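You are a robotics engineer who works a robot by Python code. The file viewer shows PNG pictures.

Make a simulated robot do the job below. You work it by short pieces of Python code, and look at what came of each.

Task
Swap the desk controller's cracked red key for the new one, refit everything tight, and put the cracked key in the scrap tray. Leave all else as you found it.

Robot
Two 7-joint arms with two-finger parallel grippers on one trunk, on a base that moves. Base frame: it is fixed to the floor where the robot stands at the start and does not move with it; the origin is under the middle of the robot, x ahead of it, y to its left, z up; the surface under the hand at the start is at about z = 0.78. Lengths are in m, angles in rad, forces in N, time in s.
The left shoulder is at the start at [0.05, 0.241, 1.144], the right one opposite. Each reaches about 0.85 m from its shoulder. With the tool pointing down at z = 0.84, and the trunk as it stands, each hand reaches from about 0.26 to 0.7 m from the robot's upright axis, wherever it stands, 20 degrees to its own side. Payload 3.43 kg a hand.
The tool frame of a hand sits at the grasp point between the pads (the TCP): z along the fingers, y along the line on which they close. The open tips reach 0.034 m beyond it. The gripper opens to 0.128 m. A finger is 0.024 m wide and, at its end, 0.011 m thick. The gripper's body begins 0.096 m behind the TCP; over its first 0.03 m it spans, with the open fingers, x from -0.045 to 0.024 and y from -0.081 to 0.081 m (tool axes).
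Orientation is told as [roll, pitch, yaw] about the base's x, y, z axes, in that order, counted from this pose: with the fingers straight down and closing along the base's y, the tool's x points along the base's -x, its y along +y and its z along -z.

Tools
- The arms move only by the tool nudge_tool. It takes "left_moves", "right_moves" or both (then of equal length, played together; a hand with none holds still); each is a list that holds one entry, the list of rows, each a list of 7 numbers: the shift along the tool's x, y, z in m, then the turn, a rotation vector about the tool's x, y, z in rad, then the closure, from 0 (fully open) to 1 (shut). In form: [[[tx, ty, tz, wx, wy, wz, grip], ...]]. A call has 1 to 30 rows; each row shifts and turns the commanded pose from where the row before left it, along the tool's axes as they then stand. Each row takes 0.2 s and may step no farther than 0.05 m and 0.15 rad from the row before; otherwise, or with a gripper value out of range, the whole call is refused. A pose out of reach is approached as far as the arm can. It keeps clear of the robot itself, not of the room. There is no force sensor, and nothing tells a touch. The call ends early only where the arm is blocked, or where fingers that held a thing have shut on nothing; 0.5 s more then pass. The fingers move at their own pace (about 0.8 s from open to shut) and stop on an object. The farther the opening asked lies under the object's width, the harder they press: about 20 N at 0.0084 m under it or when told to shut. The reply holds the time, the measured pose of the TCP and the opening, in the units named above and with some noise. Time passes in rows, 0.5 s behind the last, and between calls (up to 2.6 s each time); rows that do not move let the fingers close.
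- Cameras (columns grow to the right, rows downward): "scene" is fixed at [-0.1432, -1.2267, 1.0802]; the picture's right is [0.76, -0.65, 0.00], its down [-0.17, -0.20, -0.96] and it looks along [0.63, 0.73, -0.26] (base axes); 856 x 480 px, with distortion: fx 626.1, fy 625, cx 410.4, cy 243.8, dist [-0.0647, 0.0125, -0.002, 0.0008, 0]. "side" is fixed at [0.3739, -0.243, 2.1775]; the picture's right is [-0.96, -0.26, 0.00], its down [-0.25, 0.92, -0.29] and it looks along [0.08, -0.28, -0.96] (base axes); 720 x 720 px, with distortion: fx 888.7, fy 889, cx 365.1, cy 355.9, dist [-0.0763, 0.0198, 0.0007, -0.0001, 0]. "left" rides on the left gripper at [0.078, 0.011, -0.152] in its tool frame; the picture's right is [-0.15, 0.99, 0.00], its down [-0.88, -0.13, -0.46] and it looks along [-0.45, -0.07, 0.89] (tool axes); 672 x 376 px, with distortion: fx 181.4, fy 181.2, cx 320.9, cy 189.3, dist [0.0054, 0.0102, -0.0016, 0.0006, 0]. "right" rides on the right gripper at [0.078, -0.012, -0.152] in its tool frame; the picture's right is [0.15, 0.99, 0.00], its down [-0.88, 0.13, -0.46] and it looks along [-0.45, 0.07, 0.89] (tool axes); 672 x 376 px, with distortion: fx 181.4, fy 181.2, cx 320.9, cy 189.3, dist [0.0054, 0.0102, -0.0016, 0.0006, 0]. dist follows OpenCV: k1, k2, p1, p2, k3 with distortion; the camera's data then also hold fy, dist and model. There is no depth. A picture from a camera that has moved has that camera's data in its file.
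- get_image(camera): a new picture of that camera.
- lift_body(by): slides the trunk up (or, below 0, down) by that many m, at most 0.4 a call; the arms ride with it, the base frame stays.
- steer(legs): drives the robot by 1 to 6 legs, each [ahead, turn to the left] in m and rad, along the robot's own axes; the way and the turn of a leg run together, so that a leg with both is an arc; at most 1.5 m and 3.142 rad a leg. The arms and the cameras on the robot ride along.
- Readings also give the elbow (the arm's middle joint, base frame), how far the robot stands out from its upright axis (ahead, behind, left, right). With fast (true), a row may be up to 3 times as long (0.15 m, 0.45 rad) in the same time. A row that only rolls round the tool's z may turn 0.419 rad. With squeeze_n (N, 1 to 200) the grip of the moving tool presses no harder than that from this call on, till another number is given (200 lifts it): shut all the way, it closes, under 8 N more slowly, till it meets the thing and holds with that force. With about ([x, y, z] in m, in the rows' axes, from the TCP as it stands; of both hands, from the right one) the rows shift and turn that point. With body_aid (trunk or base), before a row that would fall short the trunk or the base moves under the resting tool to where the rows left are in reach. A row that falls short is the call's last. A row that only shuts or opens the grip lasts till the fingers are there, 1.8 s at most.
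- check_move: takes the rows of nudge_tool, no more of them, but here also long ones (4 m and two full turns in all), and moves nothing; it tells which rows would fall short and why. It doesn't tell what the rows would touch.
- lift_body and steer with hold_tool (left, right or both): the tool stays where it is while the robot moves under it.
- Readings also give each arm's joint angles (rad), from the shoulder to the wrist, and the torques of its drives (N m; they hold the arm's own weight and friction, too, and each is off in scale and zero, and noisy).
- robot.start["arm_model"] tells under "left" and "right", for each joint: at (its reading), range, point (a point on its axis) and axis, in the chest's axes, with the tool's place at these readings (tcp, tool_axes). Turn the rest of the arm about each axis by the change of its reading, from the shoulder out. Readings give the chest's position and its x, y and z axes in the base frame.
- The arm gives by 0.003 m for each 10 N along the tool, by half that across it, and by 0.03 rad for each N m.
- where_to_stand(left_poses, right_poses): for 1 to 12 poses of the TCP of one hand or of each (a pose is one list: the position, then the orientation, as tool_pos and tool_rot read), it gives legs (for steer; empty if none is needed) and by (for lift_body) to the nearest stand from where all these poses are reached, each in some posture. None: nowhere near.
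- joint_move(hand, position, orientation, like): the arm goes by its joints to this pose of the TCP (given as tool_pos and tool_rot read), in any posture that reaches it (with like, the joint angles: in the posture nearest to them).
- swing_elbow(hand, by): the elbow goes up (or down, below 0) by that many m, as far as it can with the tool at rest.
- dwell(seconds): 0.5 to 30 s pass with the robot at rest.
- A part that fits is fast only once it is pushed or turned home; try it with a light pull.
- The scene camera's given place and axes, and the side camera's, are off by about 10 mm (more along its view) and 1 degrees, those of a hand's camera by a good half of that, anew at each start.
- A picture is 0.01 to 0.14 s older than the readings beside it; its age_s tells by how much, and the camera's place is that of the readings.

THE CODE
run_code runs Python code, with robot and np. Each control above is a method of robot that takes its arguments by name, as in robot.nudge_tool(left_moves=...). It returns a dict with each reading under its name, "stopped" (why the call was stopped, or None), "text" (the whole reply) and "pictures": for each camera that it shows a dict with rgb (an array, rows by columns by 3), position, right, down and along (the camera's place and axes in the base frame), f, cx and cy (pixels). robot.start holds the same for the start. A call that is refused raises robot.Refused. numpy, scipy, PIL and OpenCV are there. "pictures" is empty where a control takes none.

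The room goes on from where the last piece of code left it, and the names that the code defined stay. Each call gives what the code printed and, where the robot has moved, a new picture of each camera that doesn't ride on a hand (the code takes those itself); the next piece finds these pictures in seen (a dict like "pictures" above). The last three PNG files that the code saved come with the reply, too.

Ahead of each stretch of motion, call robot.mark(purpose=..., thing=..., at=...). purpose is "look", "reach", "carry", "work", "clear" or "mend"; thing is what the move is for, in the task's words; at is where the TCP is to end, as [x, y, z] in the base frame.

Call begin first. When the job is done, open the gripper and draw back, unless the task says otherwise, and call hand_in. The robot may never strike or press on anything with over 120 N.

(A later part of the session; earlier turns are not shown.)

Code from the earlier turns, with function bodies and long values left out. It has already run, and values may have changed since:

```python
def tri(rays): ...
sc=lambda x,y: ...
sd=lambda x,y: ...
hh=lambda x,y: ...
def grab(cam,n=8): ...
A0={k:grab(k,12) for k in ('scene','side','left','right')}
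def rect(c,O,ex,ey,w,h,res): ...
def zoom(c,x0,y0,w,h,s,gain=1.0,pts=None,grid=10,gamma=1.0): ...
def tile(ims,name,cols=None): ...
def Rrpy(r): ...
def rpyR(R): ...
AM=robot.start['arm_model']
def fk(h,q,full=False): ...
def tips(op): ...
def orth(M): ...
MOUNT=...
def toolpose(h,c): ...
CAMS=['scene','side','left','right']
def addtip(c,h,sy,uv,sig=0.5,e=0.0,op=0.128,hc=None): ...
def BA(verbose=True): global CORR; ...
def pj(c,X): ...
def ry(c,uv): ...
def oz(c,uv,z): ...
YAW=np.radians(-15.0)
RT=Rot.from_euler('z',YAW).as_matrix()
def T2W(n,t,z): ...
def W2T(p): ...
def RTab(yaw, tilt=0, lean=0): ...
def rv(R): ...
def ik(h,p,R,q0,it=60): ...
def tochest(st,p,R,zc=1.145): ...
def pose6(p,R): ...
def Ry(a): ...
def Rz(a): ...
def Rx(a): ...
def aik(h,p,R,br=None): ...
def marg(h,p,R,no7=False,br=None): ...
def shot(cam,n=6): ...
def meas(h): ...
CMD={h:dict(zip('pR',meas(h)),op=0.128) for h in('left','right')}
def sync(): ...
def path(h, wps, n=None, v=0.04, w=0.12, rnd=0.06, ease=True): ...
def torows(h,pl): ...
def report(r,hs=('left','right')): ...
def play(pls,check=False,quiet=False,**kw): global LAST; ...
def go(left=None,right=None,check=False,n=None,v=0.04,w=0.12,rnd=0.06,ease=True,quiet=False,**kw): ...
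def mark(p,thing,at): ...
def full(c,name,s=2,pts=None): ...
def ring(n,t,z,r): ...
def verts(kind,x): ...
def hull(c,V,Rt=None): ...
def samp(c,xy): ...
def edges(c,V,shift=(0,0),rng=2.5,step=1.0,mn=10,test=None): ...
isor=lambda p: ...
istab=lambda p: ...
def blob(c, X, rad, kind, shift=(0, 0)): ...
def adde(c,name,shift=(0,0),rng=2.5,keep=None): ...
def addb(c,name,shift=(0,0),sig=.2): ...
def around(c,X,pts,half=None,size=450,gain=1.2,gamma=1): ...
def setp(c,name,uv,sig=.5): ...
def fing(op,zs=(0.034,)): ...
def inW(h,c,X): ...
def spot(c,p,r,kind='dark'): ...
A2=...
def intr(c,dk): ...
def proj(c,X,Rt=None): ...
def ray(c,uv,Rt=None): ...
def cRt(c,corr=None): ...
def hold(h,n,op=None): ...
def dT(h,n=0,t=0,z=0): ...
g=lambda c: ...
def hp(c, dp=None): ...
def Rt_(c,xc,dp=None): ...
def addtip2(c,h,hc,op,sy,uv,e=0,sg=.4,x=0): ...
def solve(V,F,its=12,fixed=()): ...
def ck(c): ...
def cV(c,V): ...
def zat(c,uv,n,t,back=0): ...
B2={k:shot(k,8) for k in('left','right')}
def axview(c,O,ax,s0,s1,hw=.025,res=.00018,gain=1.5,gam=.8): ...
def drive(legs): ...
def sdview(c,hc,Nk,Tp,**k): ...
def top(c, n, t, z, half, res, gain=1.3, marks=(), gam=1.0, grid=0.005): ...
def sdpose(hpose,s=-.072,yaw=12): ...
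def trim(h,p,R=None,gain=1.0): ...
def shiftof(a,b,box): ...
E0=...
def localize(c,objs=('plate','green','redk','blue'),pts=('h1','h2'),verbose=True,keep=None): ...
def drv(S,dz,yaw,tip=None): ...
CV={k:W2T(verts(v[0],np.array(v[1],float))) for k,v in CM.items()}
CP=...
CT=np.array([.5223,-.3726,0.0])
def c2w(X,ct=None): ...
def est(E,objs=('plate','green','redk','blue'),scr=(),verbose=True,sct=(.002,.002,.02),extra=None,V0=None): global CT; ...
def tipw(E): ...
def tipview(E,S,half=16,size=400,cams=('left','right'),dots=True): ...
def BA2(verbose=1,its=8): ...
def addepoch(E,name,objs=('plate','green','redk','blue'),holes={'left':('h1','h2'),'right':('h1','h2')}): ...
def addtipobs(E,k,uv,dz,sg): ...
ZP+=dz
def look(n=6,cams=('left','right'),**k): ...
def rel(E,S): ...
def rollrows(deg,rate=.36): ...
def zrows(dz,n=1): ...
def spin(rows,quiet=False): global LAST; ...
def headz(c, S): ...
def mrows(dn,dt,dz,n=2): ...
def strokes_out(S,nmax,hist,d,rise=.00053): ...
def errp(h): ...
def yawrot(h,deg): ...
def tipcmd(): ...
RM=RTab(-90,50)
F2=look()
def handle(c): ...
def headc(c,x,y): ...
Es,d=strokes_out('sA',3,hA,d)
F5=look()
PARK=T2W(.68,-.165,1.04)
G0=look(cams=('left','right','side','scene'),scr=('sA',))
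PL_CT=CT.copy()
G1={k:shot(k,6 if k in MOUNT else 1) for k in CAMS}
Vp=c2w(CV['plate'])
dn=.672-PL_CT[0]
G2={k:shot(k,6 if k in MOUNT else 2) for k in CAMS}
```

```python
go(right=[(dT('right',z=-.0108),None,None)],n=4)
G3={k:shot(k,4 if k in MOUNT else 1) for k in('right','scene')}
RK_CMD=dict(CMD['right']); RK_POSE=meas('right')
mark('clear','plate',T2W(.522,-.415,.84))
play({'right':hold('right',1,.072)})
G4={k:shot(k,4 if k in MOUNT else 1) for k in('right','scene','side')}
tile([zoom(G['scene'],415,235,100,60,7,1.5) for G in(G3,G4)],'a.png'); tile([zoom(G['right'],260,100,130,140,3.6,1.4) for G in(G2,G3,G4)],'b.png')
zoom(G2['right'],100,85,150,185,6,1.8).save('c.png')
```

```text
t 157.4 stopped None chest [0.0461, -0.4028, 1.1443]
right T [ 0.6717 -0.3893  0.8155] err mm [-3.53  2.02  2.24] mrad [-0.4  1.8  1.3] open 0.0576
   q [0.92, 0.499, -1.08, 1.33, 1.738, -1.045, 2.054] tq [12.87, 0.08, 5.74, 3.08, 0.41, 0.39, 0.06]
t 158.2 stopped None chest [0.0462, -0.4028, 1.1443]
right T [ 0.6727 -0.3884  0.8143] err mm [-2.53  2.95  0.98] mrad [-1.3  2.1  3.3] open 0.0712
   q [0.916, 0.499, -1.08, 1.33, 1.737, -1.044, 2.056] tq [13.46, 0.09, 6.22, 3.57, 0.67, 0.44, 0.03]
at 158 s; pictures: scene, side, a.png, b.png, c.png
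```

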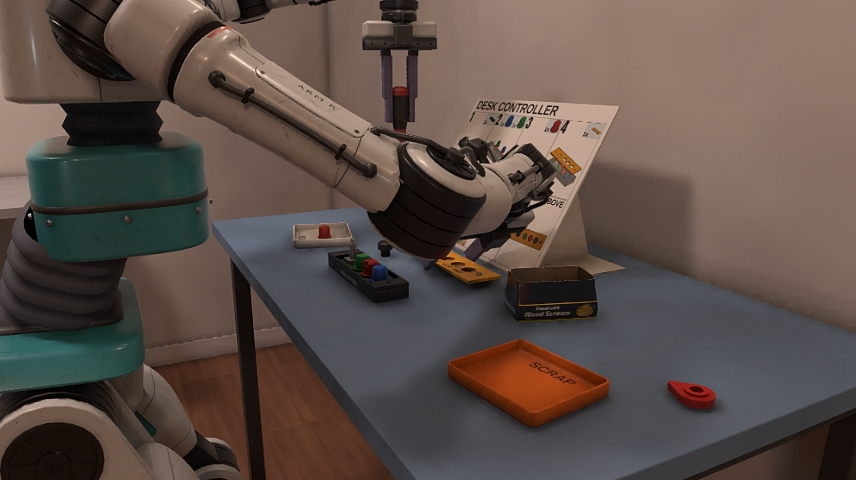

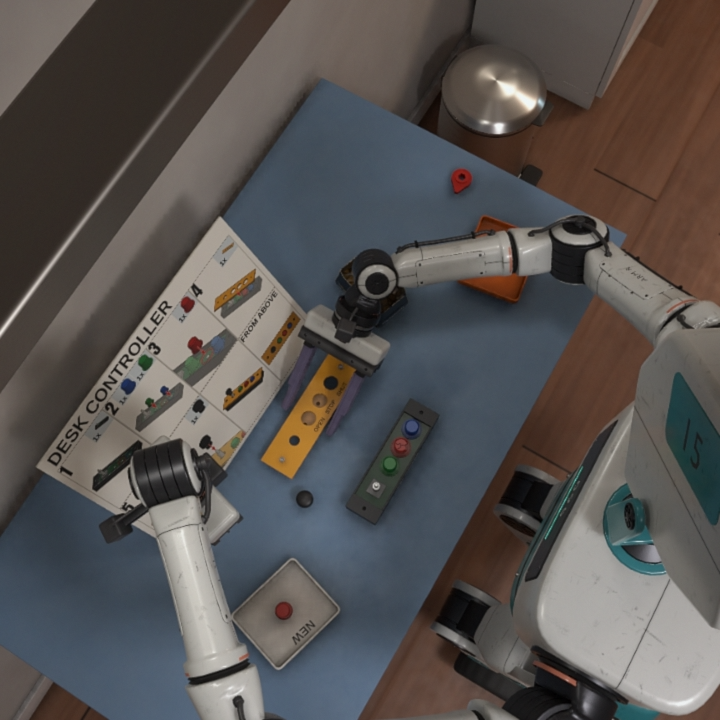

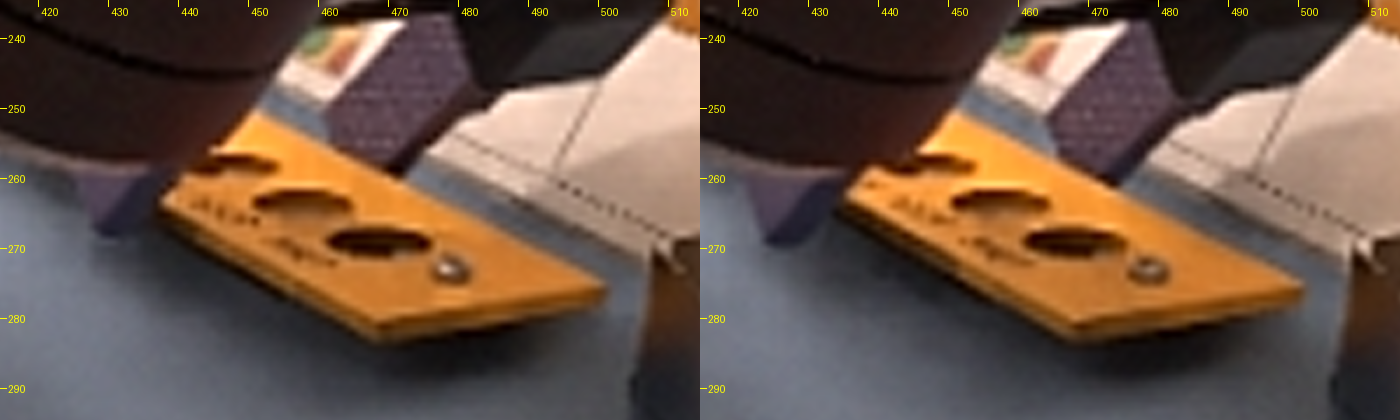

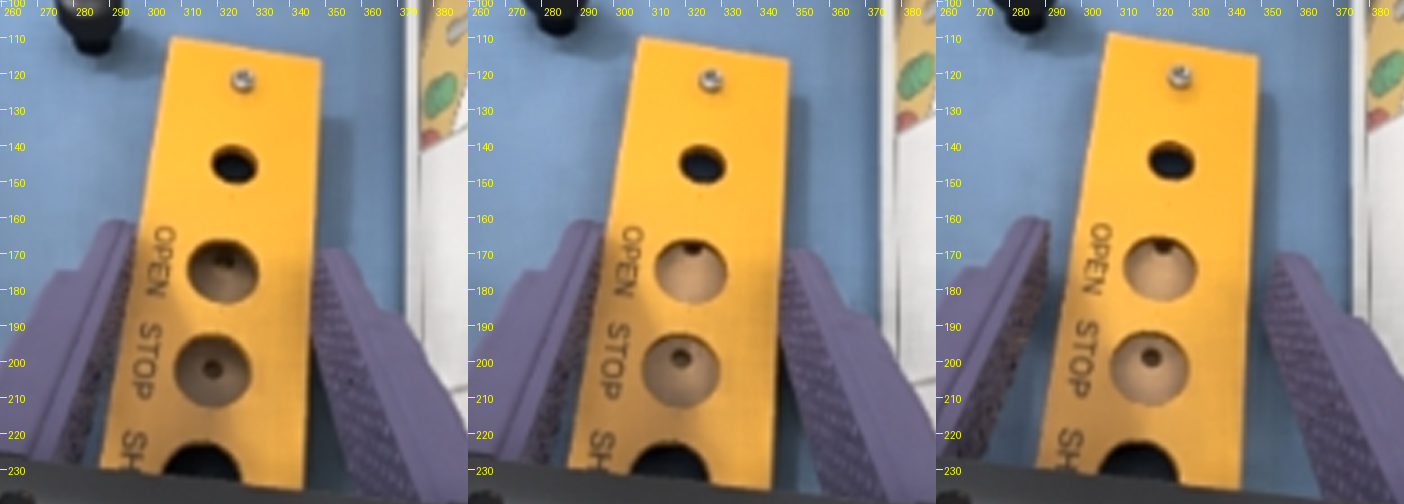

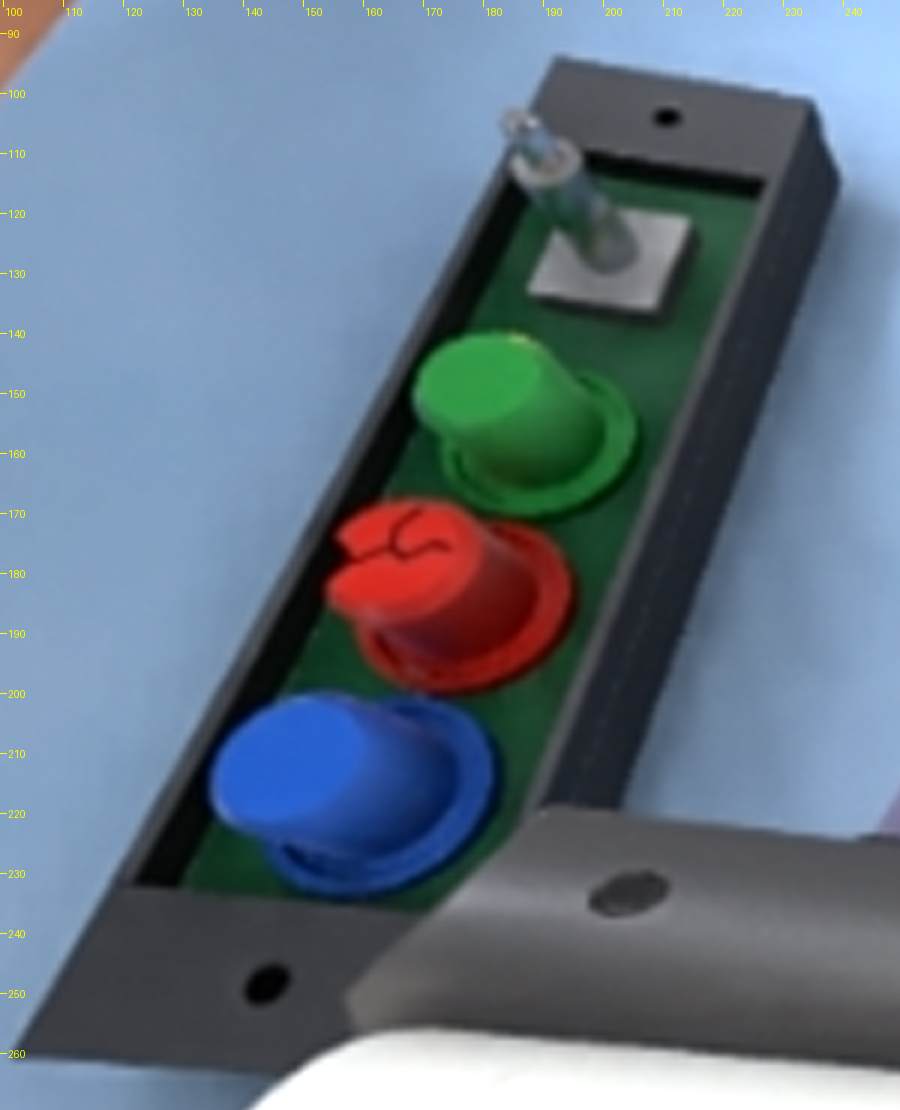

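```python
CP['bA']=np.array([0,.0879,ZP-.003]);CP['bB']=np.array([0,-.0879,ZP-.003])
for c in(G2['right'],G2['side'],G4['right']):
    out=[]
    for n in('bA','bB'):
        uv=blob(c,c2w(CP[n]),.003,'dark'); out.append(W2T(oz(c,uv,ZP-.003)))
    print(c['cam'],out)
def keyv(n,t,z,h=.0245,r=.0112,rf=.0135,hf=.003): return np.vstack([ring(n,t,z,r-.0024),ring(n,t,z-.0024,r),ring(n,t,z-h+hf,rf),ring(n,t,z-h,rf)])@RT.T
isred=lambda p:(p[...,0]>1.55*p[...,1])
def fitkey(cs,x0,free=(.004,.004,.003,.003,.0003,.001)):
    V={'k':np.array(x0,float)}
    for rep in range(3):
        F=[(['k'],lambda V:(V['k']-x0)/free,1,99,None)]; es=[]
        for c in cs:
            e=edges(c,keyv(*V['k']),rng=2.5,test=lambda i,o:isred(i)&~isred(o)); es.append(e)
            def f(V,c=c,e=e):
                n,t,z,h,r,rf=V['k']; out=[]
                for Vx in(np.vstack([ring(n,t,z,r-.0024),ring(n,t,z-.0024,r),ring(n,t,z-h,r)]),np.vstack([ring(n,t,z-h+.003,rf),ring(n,t,z-h,rf)])):
                    eq=hull(c,Vx@RT.T)[1]; out.append((e@eq[:,:2].T+eq[:,2]).max(1))
                return np.minimum(*out)/.3
            if len(e)>5: F.append((['k'],f,8/len(e),2,None))
        solve(V,F,6)
    return V['k'],es
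cs=[A0['scene'],A0['side'],B2['left'],B2['right'],G2['right'],E0['right'],A2['left']]
NK,es=fitkey(cs,[.548,-.0925,.806,.0245,.0112,.0135]); print(NK)
tile([around(c,keyv(*NK),e,None,260,1.3) for c,e in zip(cs,es)],'a.png')
CORN=np.array([-.012,0,.034])
def keytcp(n,t,ztop,depth=.0115): return T2W(n,t,ztop-depth)-RM@CORN
ROFF=T2W(-.0033,.0023,.001)
rk=W2T(c2w(CP['red'])); print(rk)
pk=keytcp(*rk)-ROFF
Rr=[(dT('right',0,-.005,.035),None,.07),(pk+T2W(.06,-.005,.04),None,.05),(pk+T2W(0,0,.03),None,.038),(pk,None,.036)]
mark('reach','cracked red key',pk)
pl=path('right',Rr,v=.02,rnd=.04); play({'right':pl+pl[-1:]})
H0={k:shot(k,6 if k in MOUNT else 1) for k in('right','side')}
zoom(H0['right'],260,90,130,150,6,1.7,pj(H0['right'],c2w(np.vstack([CP['bA'],CP['red'],CP['pin'],CV['redk'][:32]])))).save('b.png')
print('corner',W2T(inW('right',H0['right'],CORN)))
```

```text
right [array([ 0.5237, -0.2874,  0.8062]), array([ 0.5229, -0.4611,  0.8062])]
side [array([ 0.5218, -0.2853,  0.8062]), array([ 0.5214, -0.4612,  0.8062])]
right [array([ 0.5239, -0.2857,  0.8062]), array([ 0.5231, -0.4603,  0.8062])]
[ 0.5487 -0.0921  0.8052  0.022   0.0108  0.0132]
[ 0.522  -0.3974  0.8192]
t 161.3 stopped None chest [0.047, -0.4046, 1.1432]
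right T [ 0.523  -0.4142  0.8377] err mm [-2.27  3.93 -0.07] mrad [1.9 4.2 2.5] open 0.0375
   q [0.745, 0.876, -1.114, 2.032, 1.569, -0.871, 2.41] tq [9.4, 2.12, 5.91, 3.29, 0.42, 0.53, 0.08]
corner [[ 0.523  -0.3958  0.8066]]
at 161 s; pictures: scene, side, a.png, b.png
```

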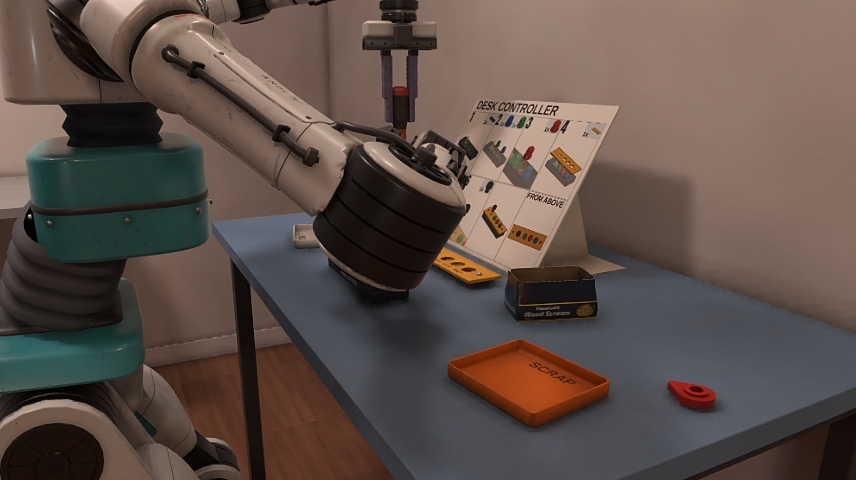

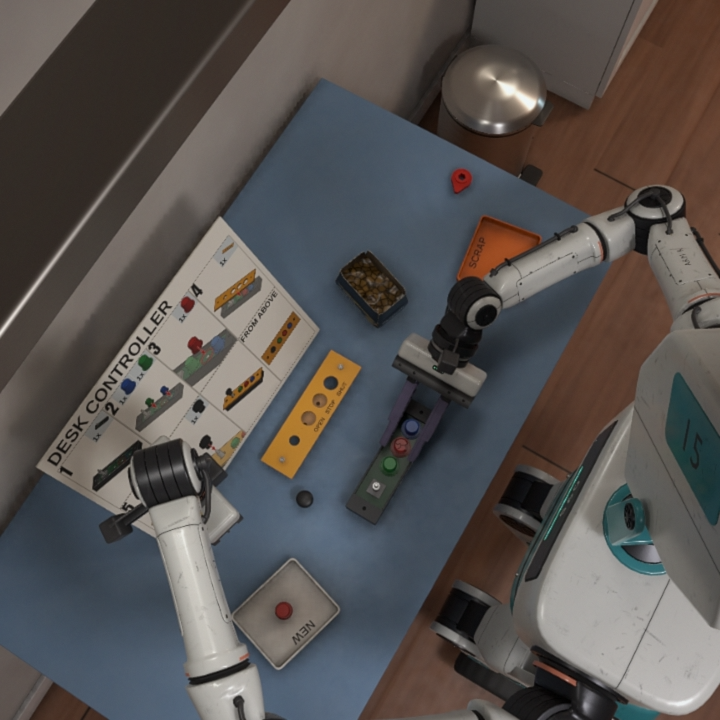

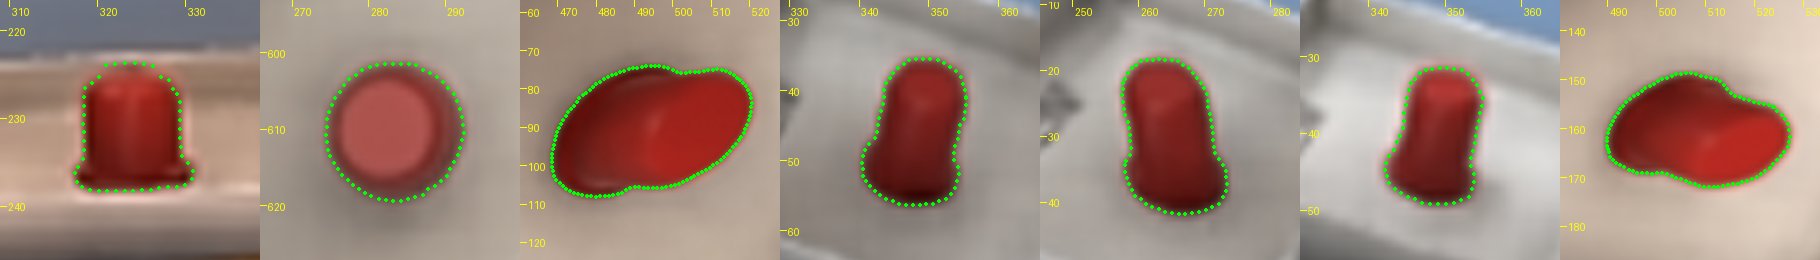

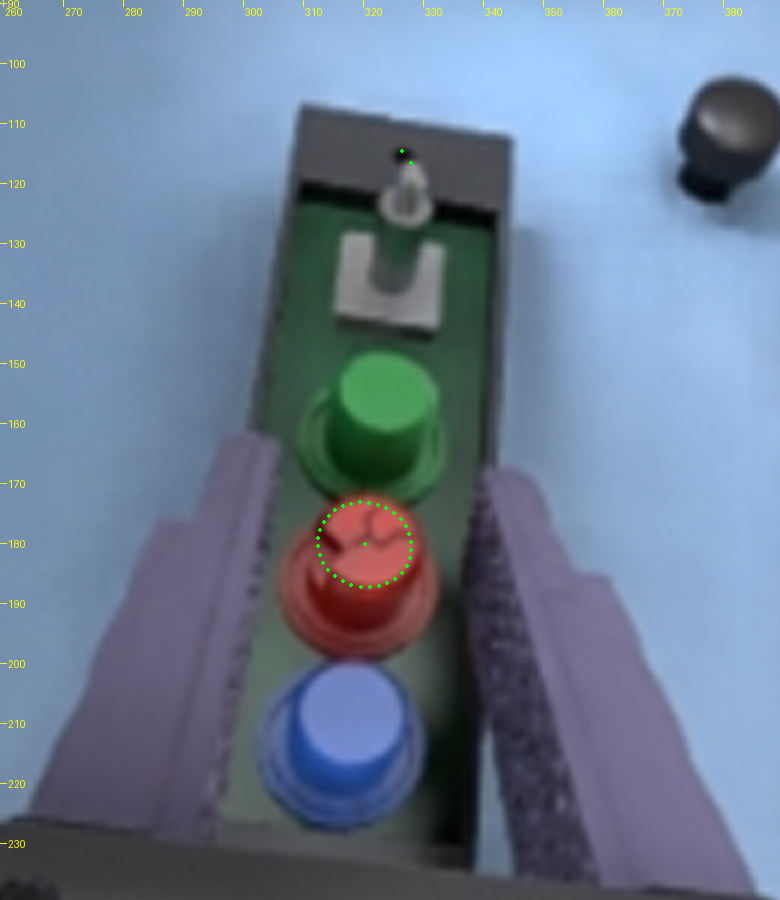

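```python
p_=dT('right',-.0005,-.0007,.0007)
play({'right':[(p_,CMD['right']['R'],.036),(p_,CMD['right']['R'],.010)]})
H1=shot('right',6); KEY_CMD=dict(CMD['right']); KEY_POSE=meas('right')
mark('carry','cracked red key',keytcp(.445,-.29,.802))
go(right=[(dT('right',z=.006),None,None)],n=3)
H2=shot('right',6)
tile([zoom(c,270,95,110,140,6,1.7,pj(c,c2w(np.vstack([CP['bA'],CP['red'],CP['pin'],CV['blue'][:32:2]])))) for c in(H1,H2)],'a.png')
```

```text
t 162.2 stopped None chest [0.047, -0.4046, 1.1432]
right T [ 0.5225 -0.4157  0.8397] err mm [-2.26  3.08  1.24] mrad [0.4 3.6 2.5] open 0.0203
   q [0.745, 0.88, -1.11, 2.035, 1.571, -0.873, 2.412] tq [8.59, 2.77, 5.75, 3.37, 0.42, 0.61, 0.01]
t 163.1 stopped None chest [0.0469, -0.4046, 1.1432]
right T [ 0.5222 -0.4166  0.8455] err mm [-2.54  2.14  1.08] mrad [-2.   3.   4.2] open 0.0203
   q [0.754, 0.887, -1.103, 2.046, 1.576, -0.881, 2.424] tq [9.17, 2.77, 5.94, 3.43, 0.5, 0.58, -0.02]
at 163 s; pictures: scene, side, a.png
```

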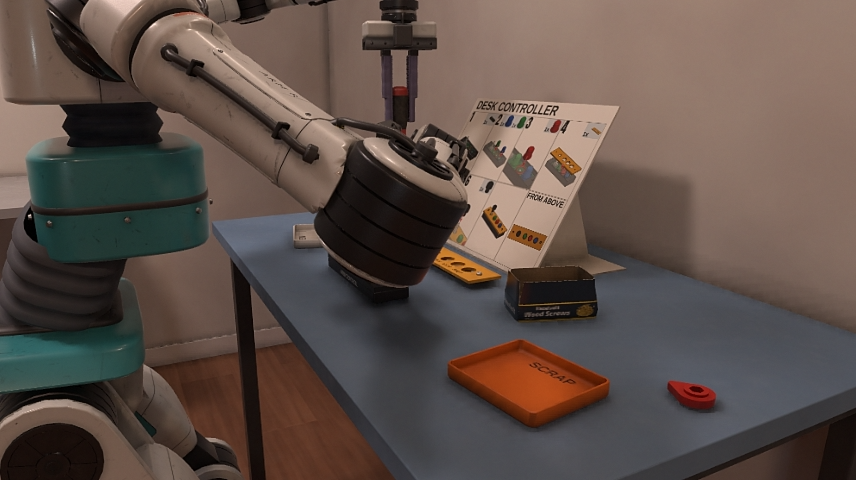

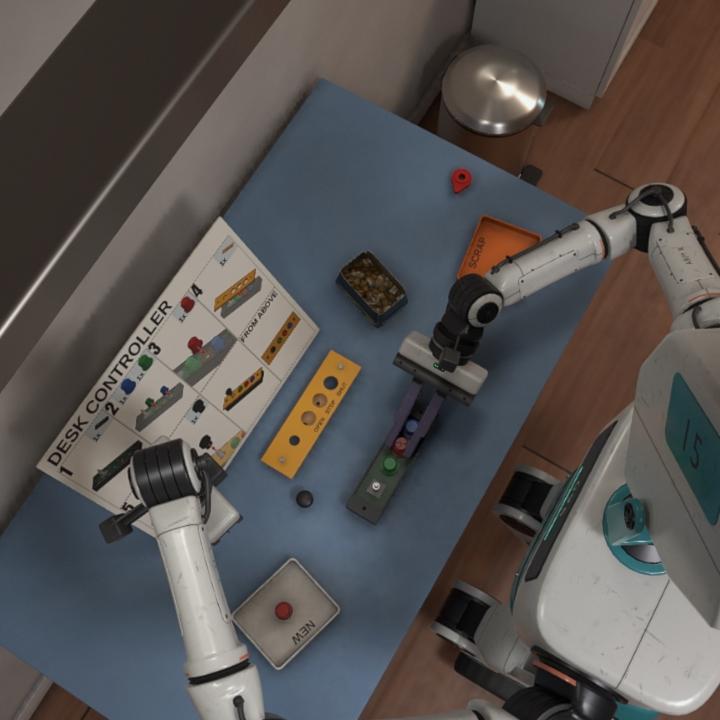

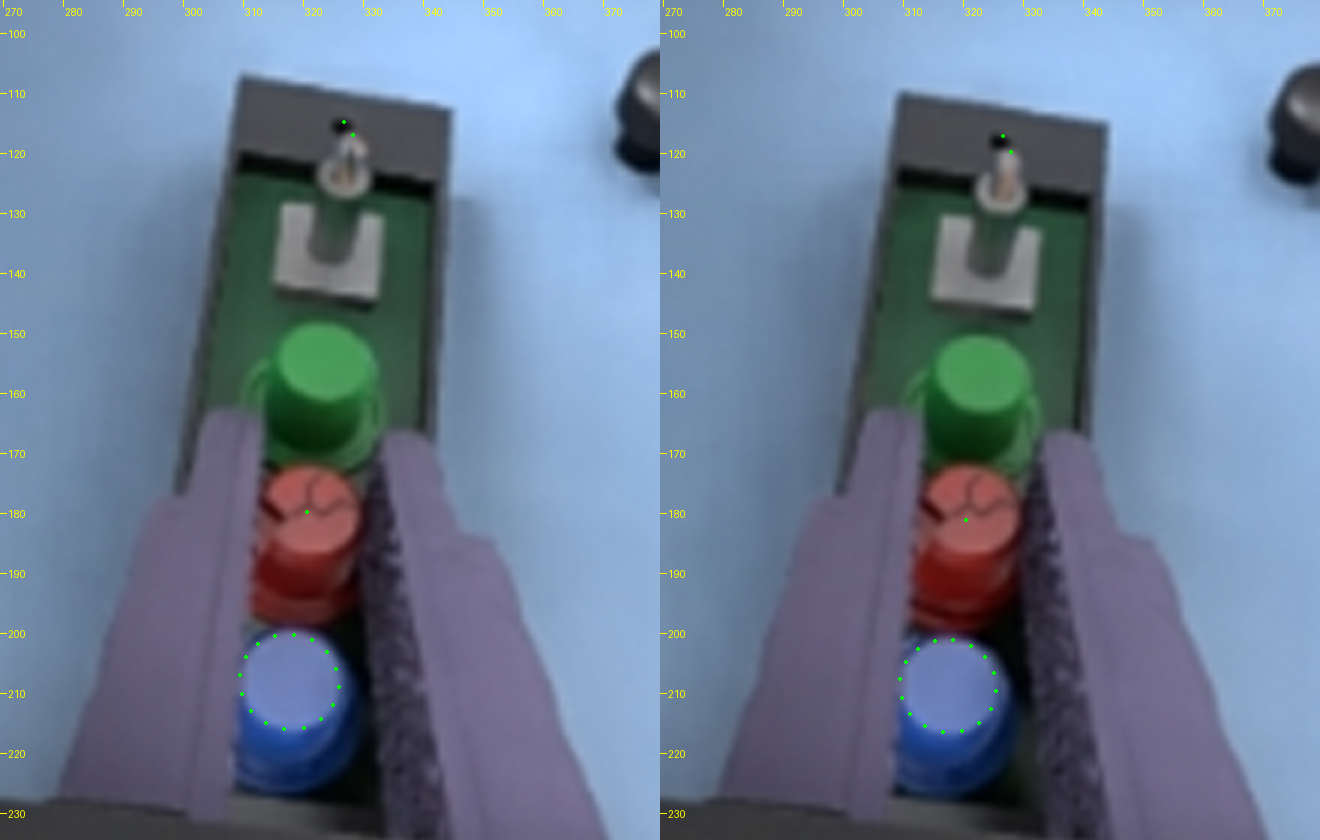

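```python
OK_=(.447,-.29)
pd=KEY_CMD['p']+T2W(OK_[0]-rk[0],OK_[1]-rk[1],-.0175)
pl=path('right',[(dT('right',z=.028),None,None),(pd+[0,0,.05],None,None),(pd+[0,0,.003],None,None)],v=.02,rnd=.04); pl+=[(pd,)+pl[-1][1:]]
r=play({'right':pl},check=True)
if 'every row' in r['text']:
    play({'right':pl}); OLD_CMD=dict(CMD['right']); OLD_POSE=meas('right')
    play({'right':hold('right',1,.04)})
    H3=shot('right',6); zoom(H3,270,90,190,160,5,1.6).save('a.png')
```

```text
13 rows: every row is in reach
t 166.0 stopped None chest [0.0466, -0.4043, 1.1442]
right T [ 0.4458 -0.3088  0.8227] err mm [-3.95  2.53  1.78] mrad [-1.8  4.1  2.6] open 0.0203
   q [0.649, 0.604, -1.236, 2.154, 1.028, -0.89, 2.871] tq [7.9, -0.65, 4.72, 4.55, 0.08, 0.76, 0.06]
t 166.8 stopped None chest [0.0466, -0.4043, 1.1442]
right T [ 0.4459 -0.3087  0.8227] err mm [-3.91  2.61  1.76] mrad [-2.1  4.3  2.5] open 0.0395
   q [0.649, 0.604, -1.236, 2.154, 1.028, -0.89, 2.871] tq [7.85, -0.27, 4.79, 4.57, 0.16, 0.8, 0.02]
at 167 s; pictures: scene, side, a.png
```

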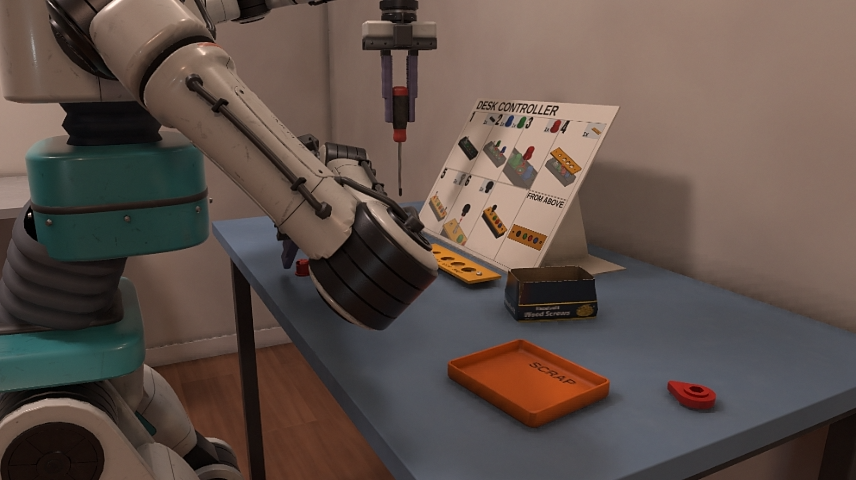

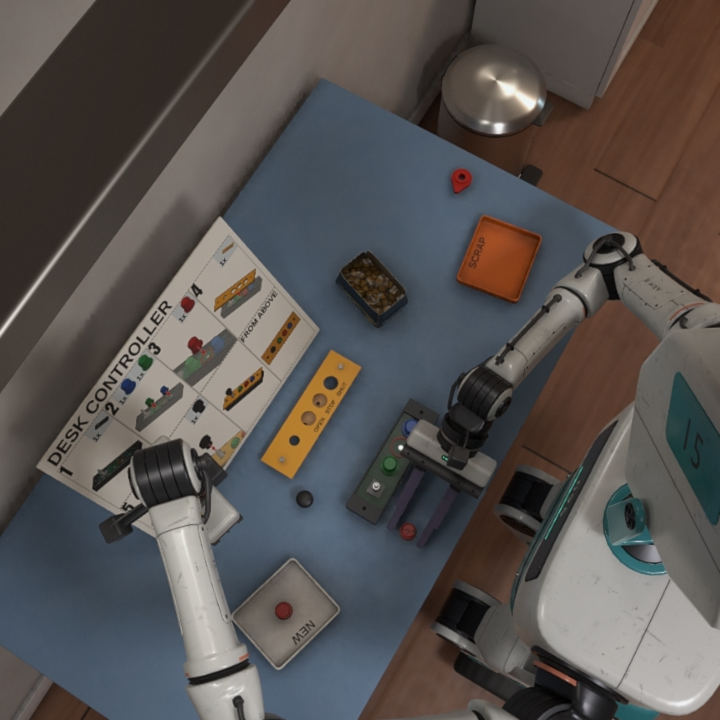

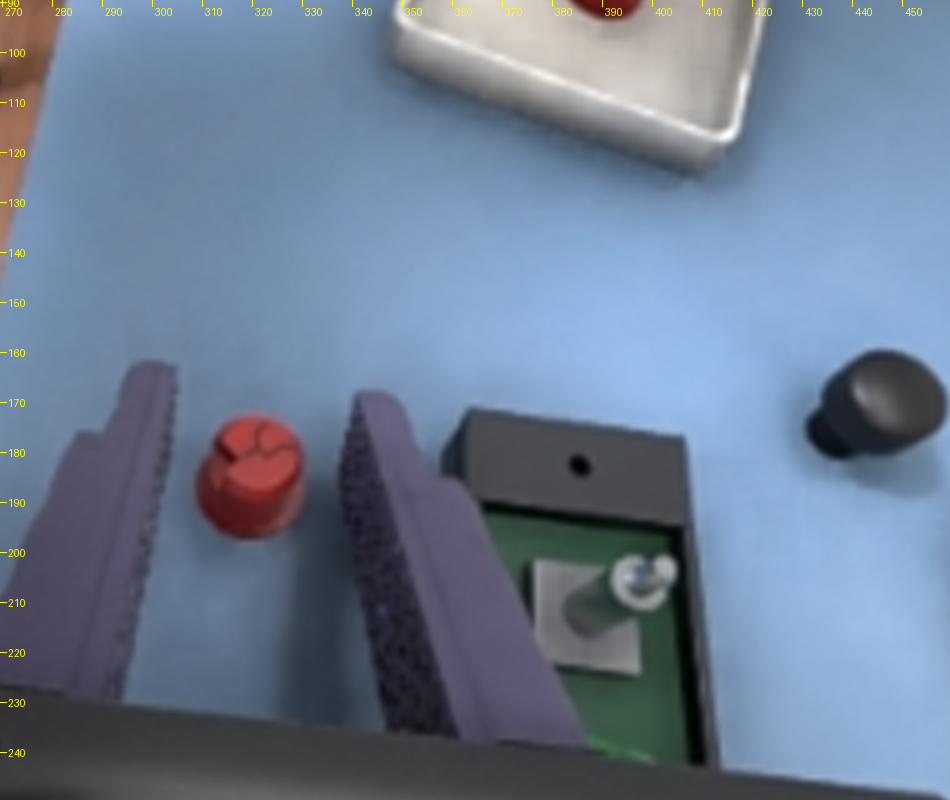

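```python
def stand():
    a=LAST['chest axes'][0]; c=W2T(LAST['chest position']); return (c[0],c[1],np.degrees(np.arctan2(a[1],a[0])-YAW)),c[2]
def elbows(h,p,R,m=.1):
    st,zc=stand(); Q,d,el=aik(h,*tochest(st,p,R,zc)); rg=np.array(AM[h]['range']); ok=np.minimum(Q-rg[:,0],rg[:,1]-Q).min(1)>m
    e=el[ok]@Rz(np.radians(st[2])).T+[st[0],st[1],zc]; return e[np.argsort(e[:,2])][[0,-1]] if ok.any() else None
print('elbow now',W2T(LAST['right_elbow']))
pn=KEY_CMD['p']+T2W(NK[0]-rk[0],NK[1]-rk[1],NK[2]-rk[2])
pl=path('right',[(dT('right',0,.003,.035),None,None),(pn+T2W(-.01,-.02,.055),None,None),(pn+[0,0,.025],None,None),(pn,None,.038)],v=.028,rnd=.04); pl+=pl[-1:]
for x in pl[::2]: print(W2T(x[0]),elbows('right',x[0],x[1]).ravel())
r=play({'right':pl},check=True)
```

```text
elbow now [ 0.3678 -0.7772  0.9347]
[ 0.4498 -0.3103  0.8333] [ 0.2189 -0.6128  0.8341  0.498  -0.6883  1.2065]
[ 0.4636 -0.282   0.8595] [ 0.2506 -0.5888  0.839   0.4945 -0.6521  1.2425]
[ 0.4892 -0.2332  0.866 ] [ 0.2827 -0.557   0.8509  0.4885 -0.5917  1.2603]
[ 0.5147 -0.1845  0.8725] [ 0.3149 -0.5294  0.8693  0.4783 -0.5437  1.2637]
[ 0.5399 -0.1363  0.8775] [ 0.3559 -0.5148  0.8956  0.4763 -0.5159  1.246 ]
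[ 0.5515 -0.1134  0.8368] [ 0.3654 -0.5149  0.9017  0.4919 -0.5156  1.1834]
[ 0.5515 -0.1134  0.8244] [ 0.3617 -0.5153  0.8991  0.4925 -0.5139  1.173 ]
13 rows: every row is in reach
at 167 s; pictures: scene, side
```

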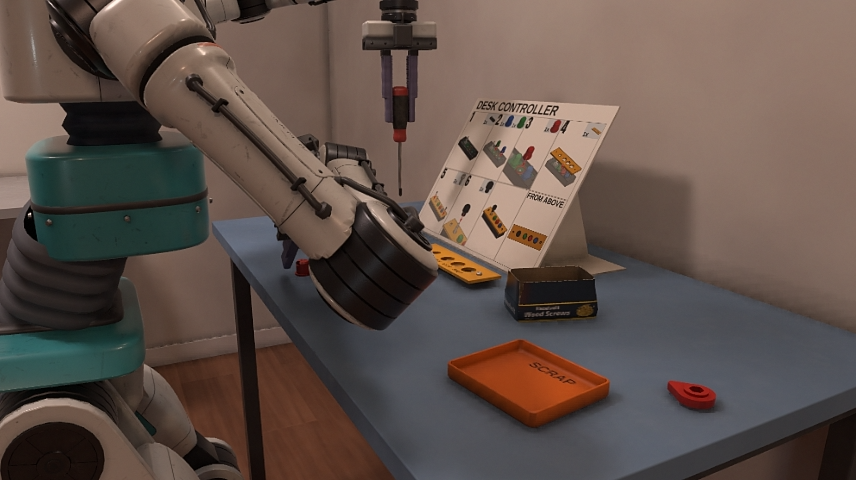

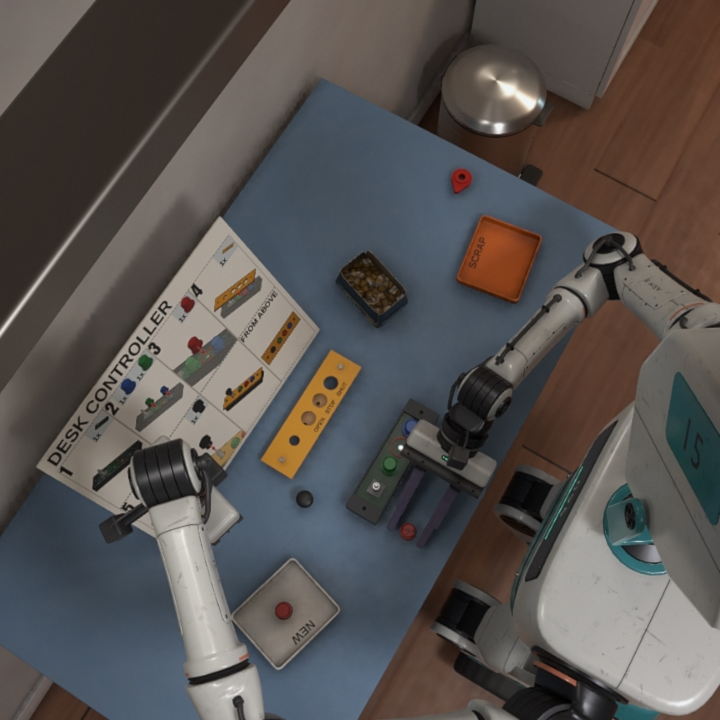

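```python
mark('reach','new red key',pn+ROFF)
play({'right':pl}); print('elbow',W2T(LAST['right_elbow']))
I0=shot('right',8)
k_,es=fitkey([I0],NK,(.004,.004,.0003,.0002,.0003,.0005)); print(k_,'corner',W2T(inW('right',I0,CORN)))
zoom(I0,270,130,110,100,7,1.4,es[0]).save('a.png')
```

```text
t 169.6 stopped None chest [0.0466, -0.4043, 1.144]
right T [ 0.5456 -0.1105  0.8274] err mm [-5.86  2.92  3.02] mrad [-0.2  3.2  4.2] open 0.0395
   q [0.798, -0.11, -1.157, 1.34, 1.04, -0.953, 2.686] tq [10.78, -5.84, 4.55, 5.31, 0.2, 0.77, 0.07]
elbow [ 0.4264 -0.5613  0.9356]
[ 0.5482 -0.0908  0.8051  0.022   0.0107  0.0133] corner [[ 0.5456 -0.0921  0.7964]]
at 170 s; pictures: scene, side, a.png
```

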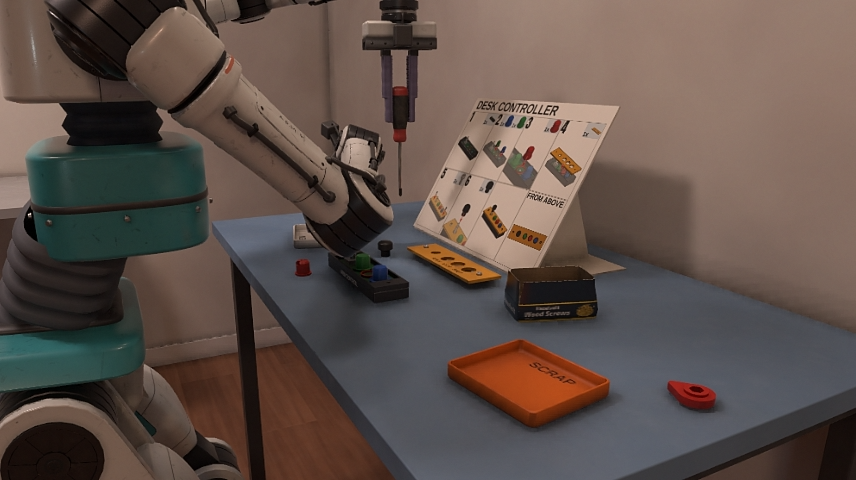

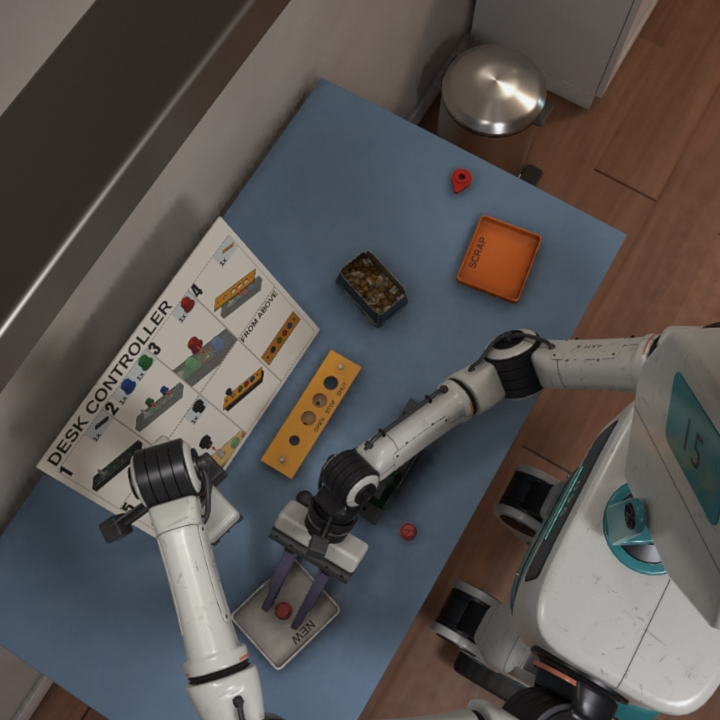

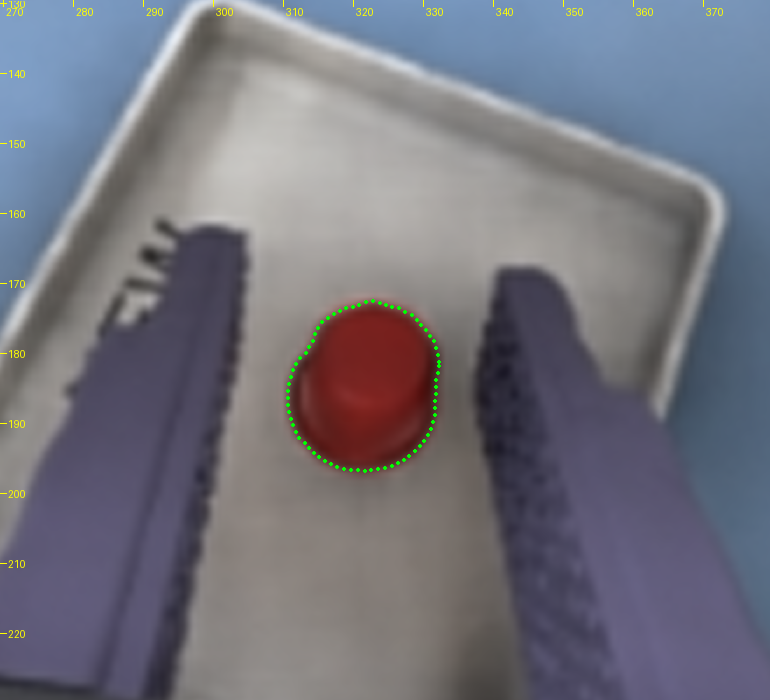

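```python
p_=dT('right',.0023,.001,-.0025)
play({'right':[(p_,CMD['right']['R'],.036),(p_,CMD['right']['R'],.036),(p_,CMD['right']['R'],.010)]})
I1=shot('right',6); NEW_POSE=meas('right')
k_,es=fitkey([I1],NK,(.004,.004,.0003,.0002,.0003,.0005)); print(k_,'corner',W2T(inW('right',I1,CORN)))
KH=NEW_POSE[1].T@(T2W(k_[0],k_[1],NK[2])-NEW_POSE[0]); print('key top in hand',KH,'old',KEY_POSE[1].T@(T2W(*rk)-KEY_POSE[0]))
mark('carry','new red key',KEY_POSE[0])
ph=KEY_CMD['p']+[0,0,.008]
pl=path('right',[(dT('right',0,-.003,.04),None,None),(T2W(.54,-.30,.90),None,None),(ph+T2W(0,.012,.052),None,None),(ph+[0,0,.025],None,None),(ph,None,None)],v=.025,rnd=.035); pl+=pl[-1:]
print([tuple(W2T(x[0]+RM@CORN-[0,0,.011]).round(3)) for x in pl[-10:]])
play({'right':pl})
I2=shot('right',8); tile([zoom(c,280,105,90,125,5,1.7) for c in(H2,I1,I2)],'a.png')
```

```text
t 170.7 stopped None chest [0.0466, -0.4043, 1.1439]
right T [ 0.5497 -0.1101  0.8245] err mm [-4.12  2.31  2.64] mrad [0.3 4.5 4.4] open 0.0206
   q [0.799, -0.117, -1.155, 1.319, 1.047, -0.948, 2.672] tq [10.79, -6.57, 4.56, 5.05, 0.27, 0.72, 0.04]
[ 0.5503 -0.0921  0.8051  0.022   0.0109  0.0125] corner [[ 0.5496 -0.0917  0.7935]]
key top in hand [-0.0033  0.0006  0.0262] old [-0.004  -0.0006  0.0271]
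[(np.float64(0.542), np.float64(-0.261), np.float64(0.854)), (np.float64(0.539), np.float64(-0.286), np.float64(0.858)), (np.float64(0.536), np.float64(-0.31), np.float64(0.858)), (np.float64(0.532), np.float64(-0.335), np.float64(0.857)), (np.float64(0.529), np.float64(-0.36), np.float64(0.857)), (np.float64(0.526), np.float64(-0.383), np.float64(0.855)), (np.float64(0.525), np.float64(-0.397), np.float64(0.837)), (np.float64(0.525), np.float64(-0.4), np.float64(0.816)), (np.float64(0.525), np.float64(-0.4), np.float64(0.804)), (np.float64(0.525), np.float64(-0.4), np.float64(0.804))]
t 174.6 stopped None chest [0.0466, -0.4043, 1.1438]
right T [ 0.5208 -0.4153  0.8468] err mm [-3.94  3.45  0.39] mrad [-0.2  4.   4.8] open 0.0206
   q [0.539, 0.784, -0.833, 2.049, 1.473, -1.061, 2.417] tq [8.16, 3.2, 5.15, 4.16, 0.4, 0.65, 0.08]
at 175 s; pictures: scene, side, a.png
```

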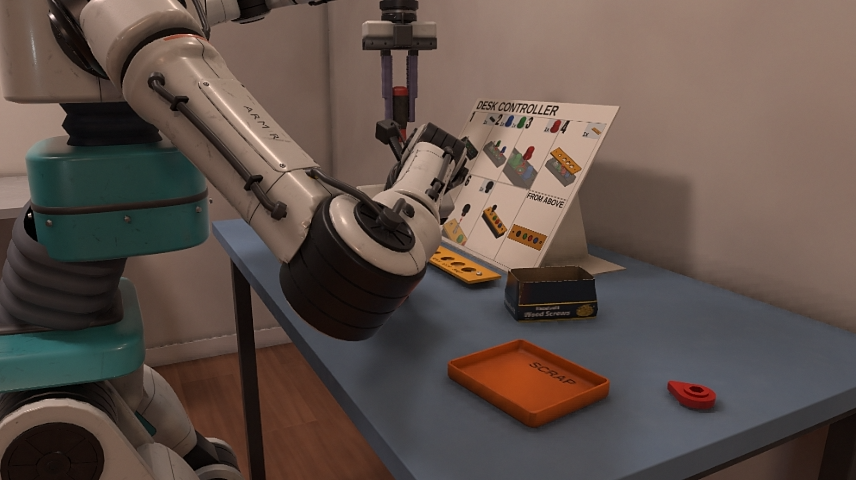

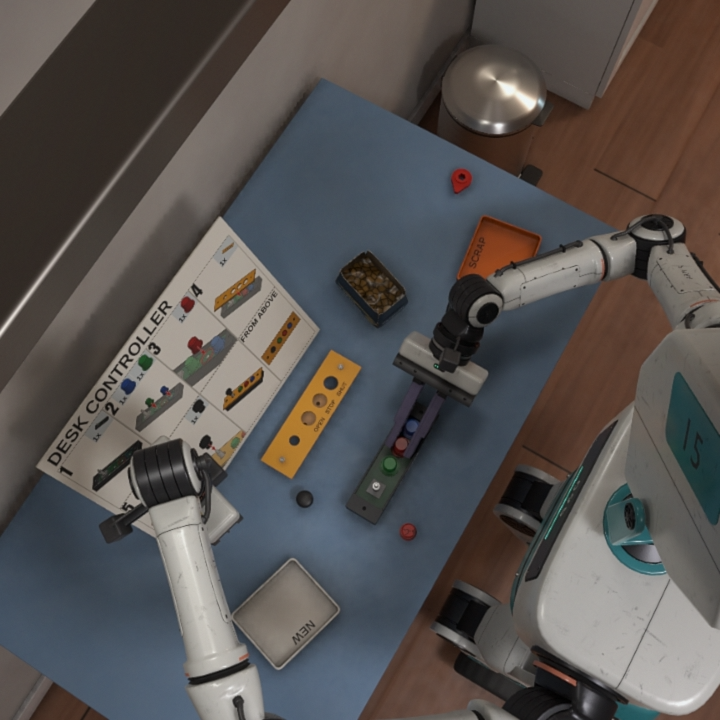

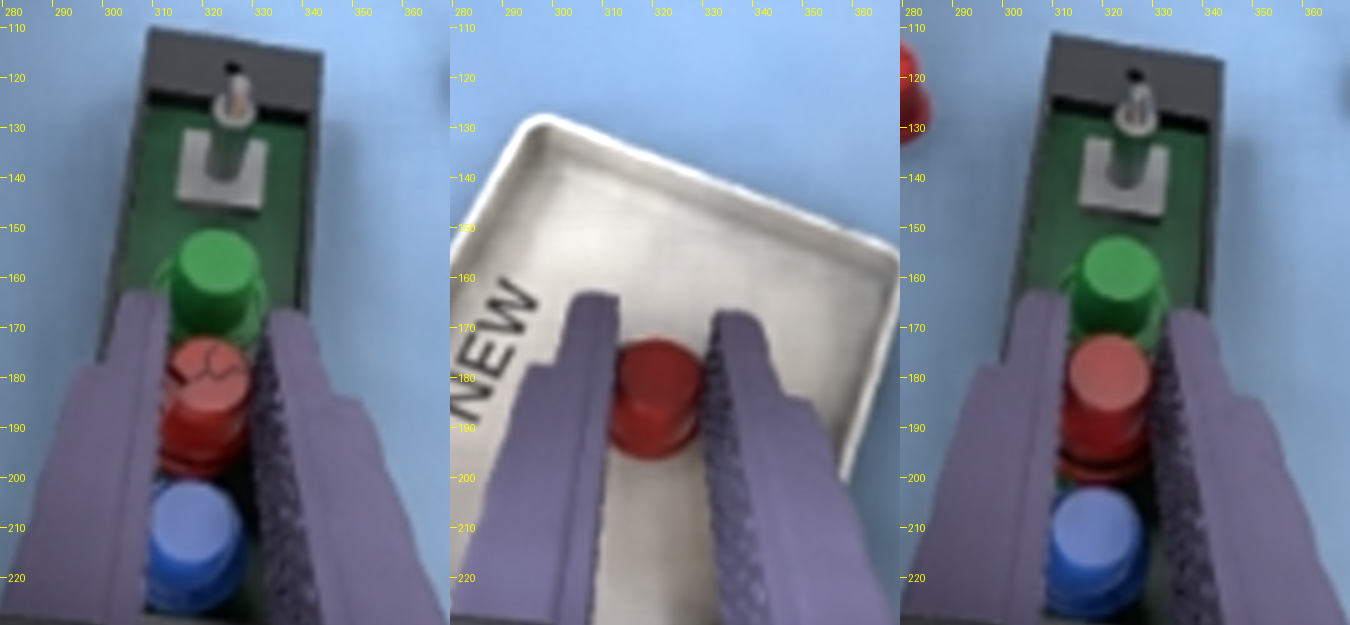

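```python
def topface(c,X,r=.0098):
    # centre of a key's top face, at the height of X
    x=W2T(X); V={'k':np.r_[x[:2],r]}
    for rep in range(3):
        e=edges(c,ring(*V['k'][:2],x[2],V['k'][2])@RT.T,rng=2.0 if rep==0 else 1.2,mn=6)
        def f(V): 
            eq=hull(c,ring(*V['k'][:2],x[2],V['k'][2])@RT.T)[1]; return (e@eq[:,:2].T+eq[:,2]).max(1)/.25
        solve(V,[(['k'],f,1,1.5,None),(['k'],lambda V:(V['k'][2:]-r)/.0003,1,99,None)],6)
    return V['k']
CP['green']=CP['red']+[0,.034,0];CP['blue']=CP['red']-[0,.034,0]
for nm,c,up in(('H0',H0,0),('H1',H1,0),('H2',H2,.0058),('I2',I2,.008)):
    g_,b_,r_=topface(c,c2w(CP['green'])),topface(c,c2w(CP['blue'])),topface(c,c2w(CP['red'])+[0,0,up])
    print(nm,g_,b_,r_,'red off',((r_-(g_+b_)/2)*1000)[:2].round(2))
```

```text
Traceback (most recent call last):
  File "code67", line 6, in topface
    e=edges(c,ring(*V['k'][:2],x[2],V['k'][2])@RT.T,rng=2.0 if rep==0 else 1.2,mn=6)
  File "code14", line 27, in edges
    hp,_=hull(c,V); hp=hp+shift; hp2=np.vstack([hp,hp[:1]]); d=np.diff(hp2,axis=0); l=np.linalg.norm(d,axis=1); s=np.r_[0,np.cumsum(l)]
         ~~~~^^^^^
  File "code14", line 24, in hull
    p=proj(c,V,Rt or cRt(c)); H=ConvexHull(p); return p[H.vertices],H.equations
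                     ~~~^^^
  File "code22", line 19, in cRt
    def cRt(c,corr=None): return Rt_(c,CORR[c['cam']])
                                            ~^^^^^^^
KeyError: 'cam'
at 175 s; pictures: none, as the robot has not moved
```

```python
for nm,c,up in(('H0',H0['right'],0),('H1',H1,0),('H2',H2,.0058),('I2',I2,.008)):
    g_,b_,r_=topface(c,c2w(CP['green'])),topface(c,c2w(CP['blue'])),topface(c,c2w(CP['red'])+[0,0,up])
    print(nm,g_,b_,r_,'red off',((r_-(g_+b_)/2)*1000)[:2].round(2))
```

```text
H0 [ 0.523  -0.3626  0.0093] [ 0.5225 -0.4308  0.0091] [ 0.5227 -0.3965  0.0092] red off [-0.08  0.17]
H1 [ 0.5225 -0.3629  0.0094] [ 0.5225 -0.4311  0.0093] [ 0.5225 -0.3969  0.0093] red off [0.06 0.15]
H2 [ 0.5222 -0.363   0.0095] [ 0.5226 -0.4313  0.0094] [ 0.5222 -0.3978  0.0093] red off [-0.24 -0.58]
I2 [ 0.5217 -0.3629  0.0093] [ 0.5219 -0.4308  0.0094] [ 0.5208 -0.3962  0.0094] red off [-1.    0.67]
at 175 s; pictures: none, as the robot has not moved
```

```python
def keyoff(c,up):
    g_,b_,r_=topface(c,c2w(CP['green'])),topface(c,c2w(CP['blue'])),topface(c,c2w(CP['red'])+[0,0,up]); o=(r_-(g_+b_)/2)[:2]-[0,.00015]; print('up',round(up*1000,1),'off',(o*1000).round(2)); return o
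def keyup(): p,R=meas('right'); return (R@KH+p)[2]-rk[2]
pl=path('right',[(dT('right',.001,-.0005,-.0025),None,None)],n=1); play({'right':pl*2})
I3=shot('right',8); o=keyoff(I3,keyup())
if np.hypot(*o)<.0013:
    up=keyup(); pl=path('right',[(dT('right',-o[0]*.7,-o[1]*.7,-.001),None,None),(dT('right',-o[0]*.7,-o[1]*.7,-up-.001),None,None)],n=3,rnd=0); play({'right':pl+pl[-1:]})
    I4=shot('right',8); o=keyoff(I4,keyup())
    tile([zoom(c,280,105,90,125,5,1.7) for c in(H1,I3,I4)],'a.png')
```

```text
t 175.2 stopped None chest [0.0466, -0.4043, 1.1437]
right T [ 0.5231 -0.415   0.846 ] err mm [-2.69  4.26  2.11] mrad [0.1 4.3 3.4] open 0.0206
   q [0.539, 0.782, -0.831, 2.04, 1.478, -1.063, 2.41] tq [8.22, 2.47, 5.27, 3.91, 0.43, 0.72, -0.01]
up 7.5 off [ 0.45 -0.73]
t 176.1 stopped None chest [0.0464, -0.4042, 1.1438]
right T [ 0.5214 -0.4166  0.8383] err mm [-4.07  2.13  2.87] mrad [1.7 5.3 2.8] open 0.0206
   q [0.525, 0.778, -0.838, 2.026, 1.475, -1.051, 2.389] tq [7.94, 2.84, 4.82, 3.19, 0.03, 0.4, 0.07]
up -0.2 off [ 0.1  -0.23]
at 176 s; pictures: scene, side, a.png
```

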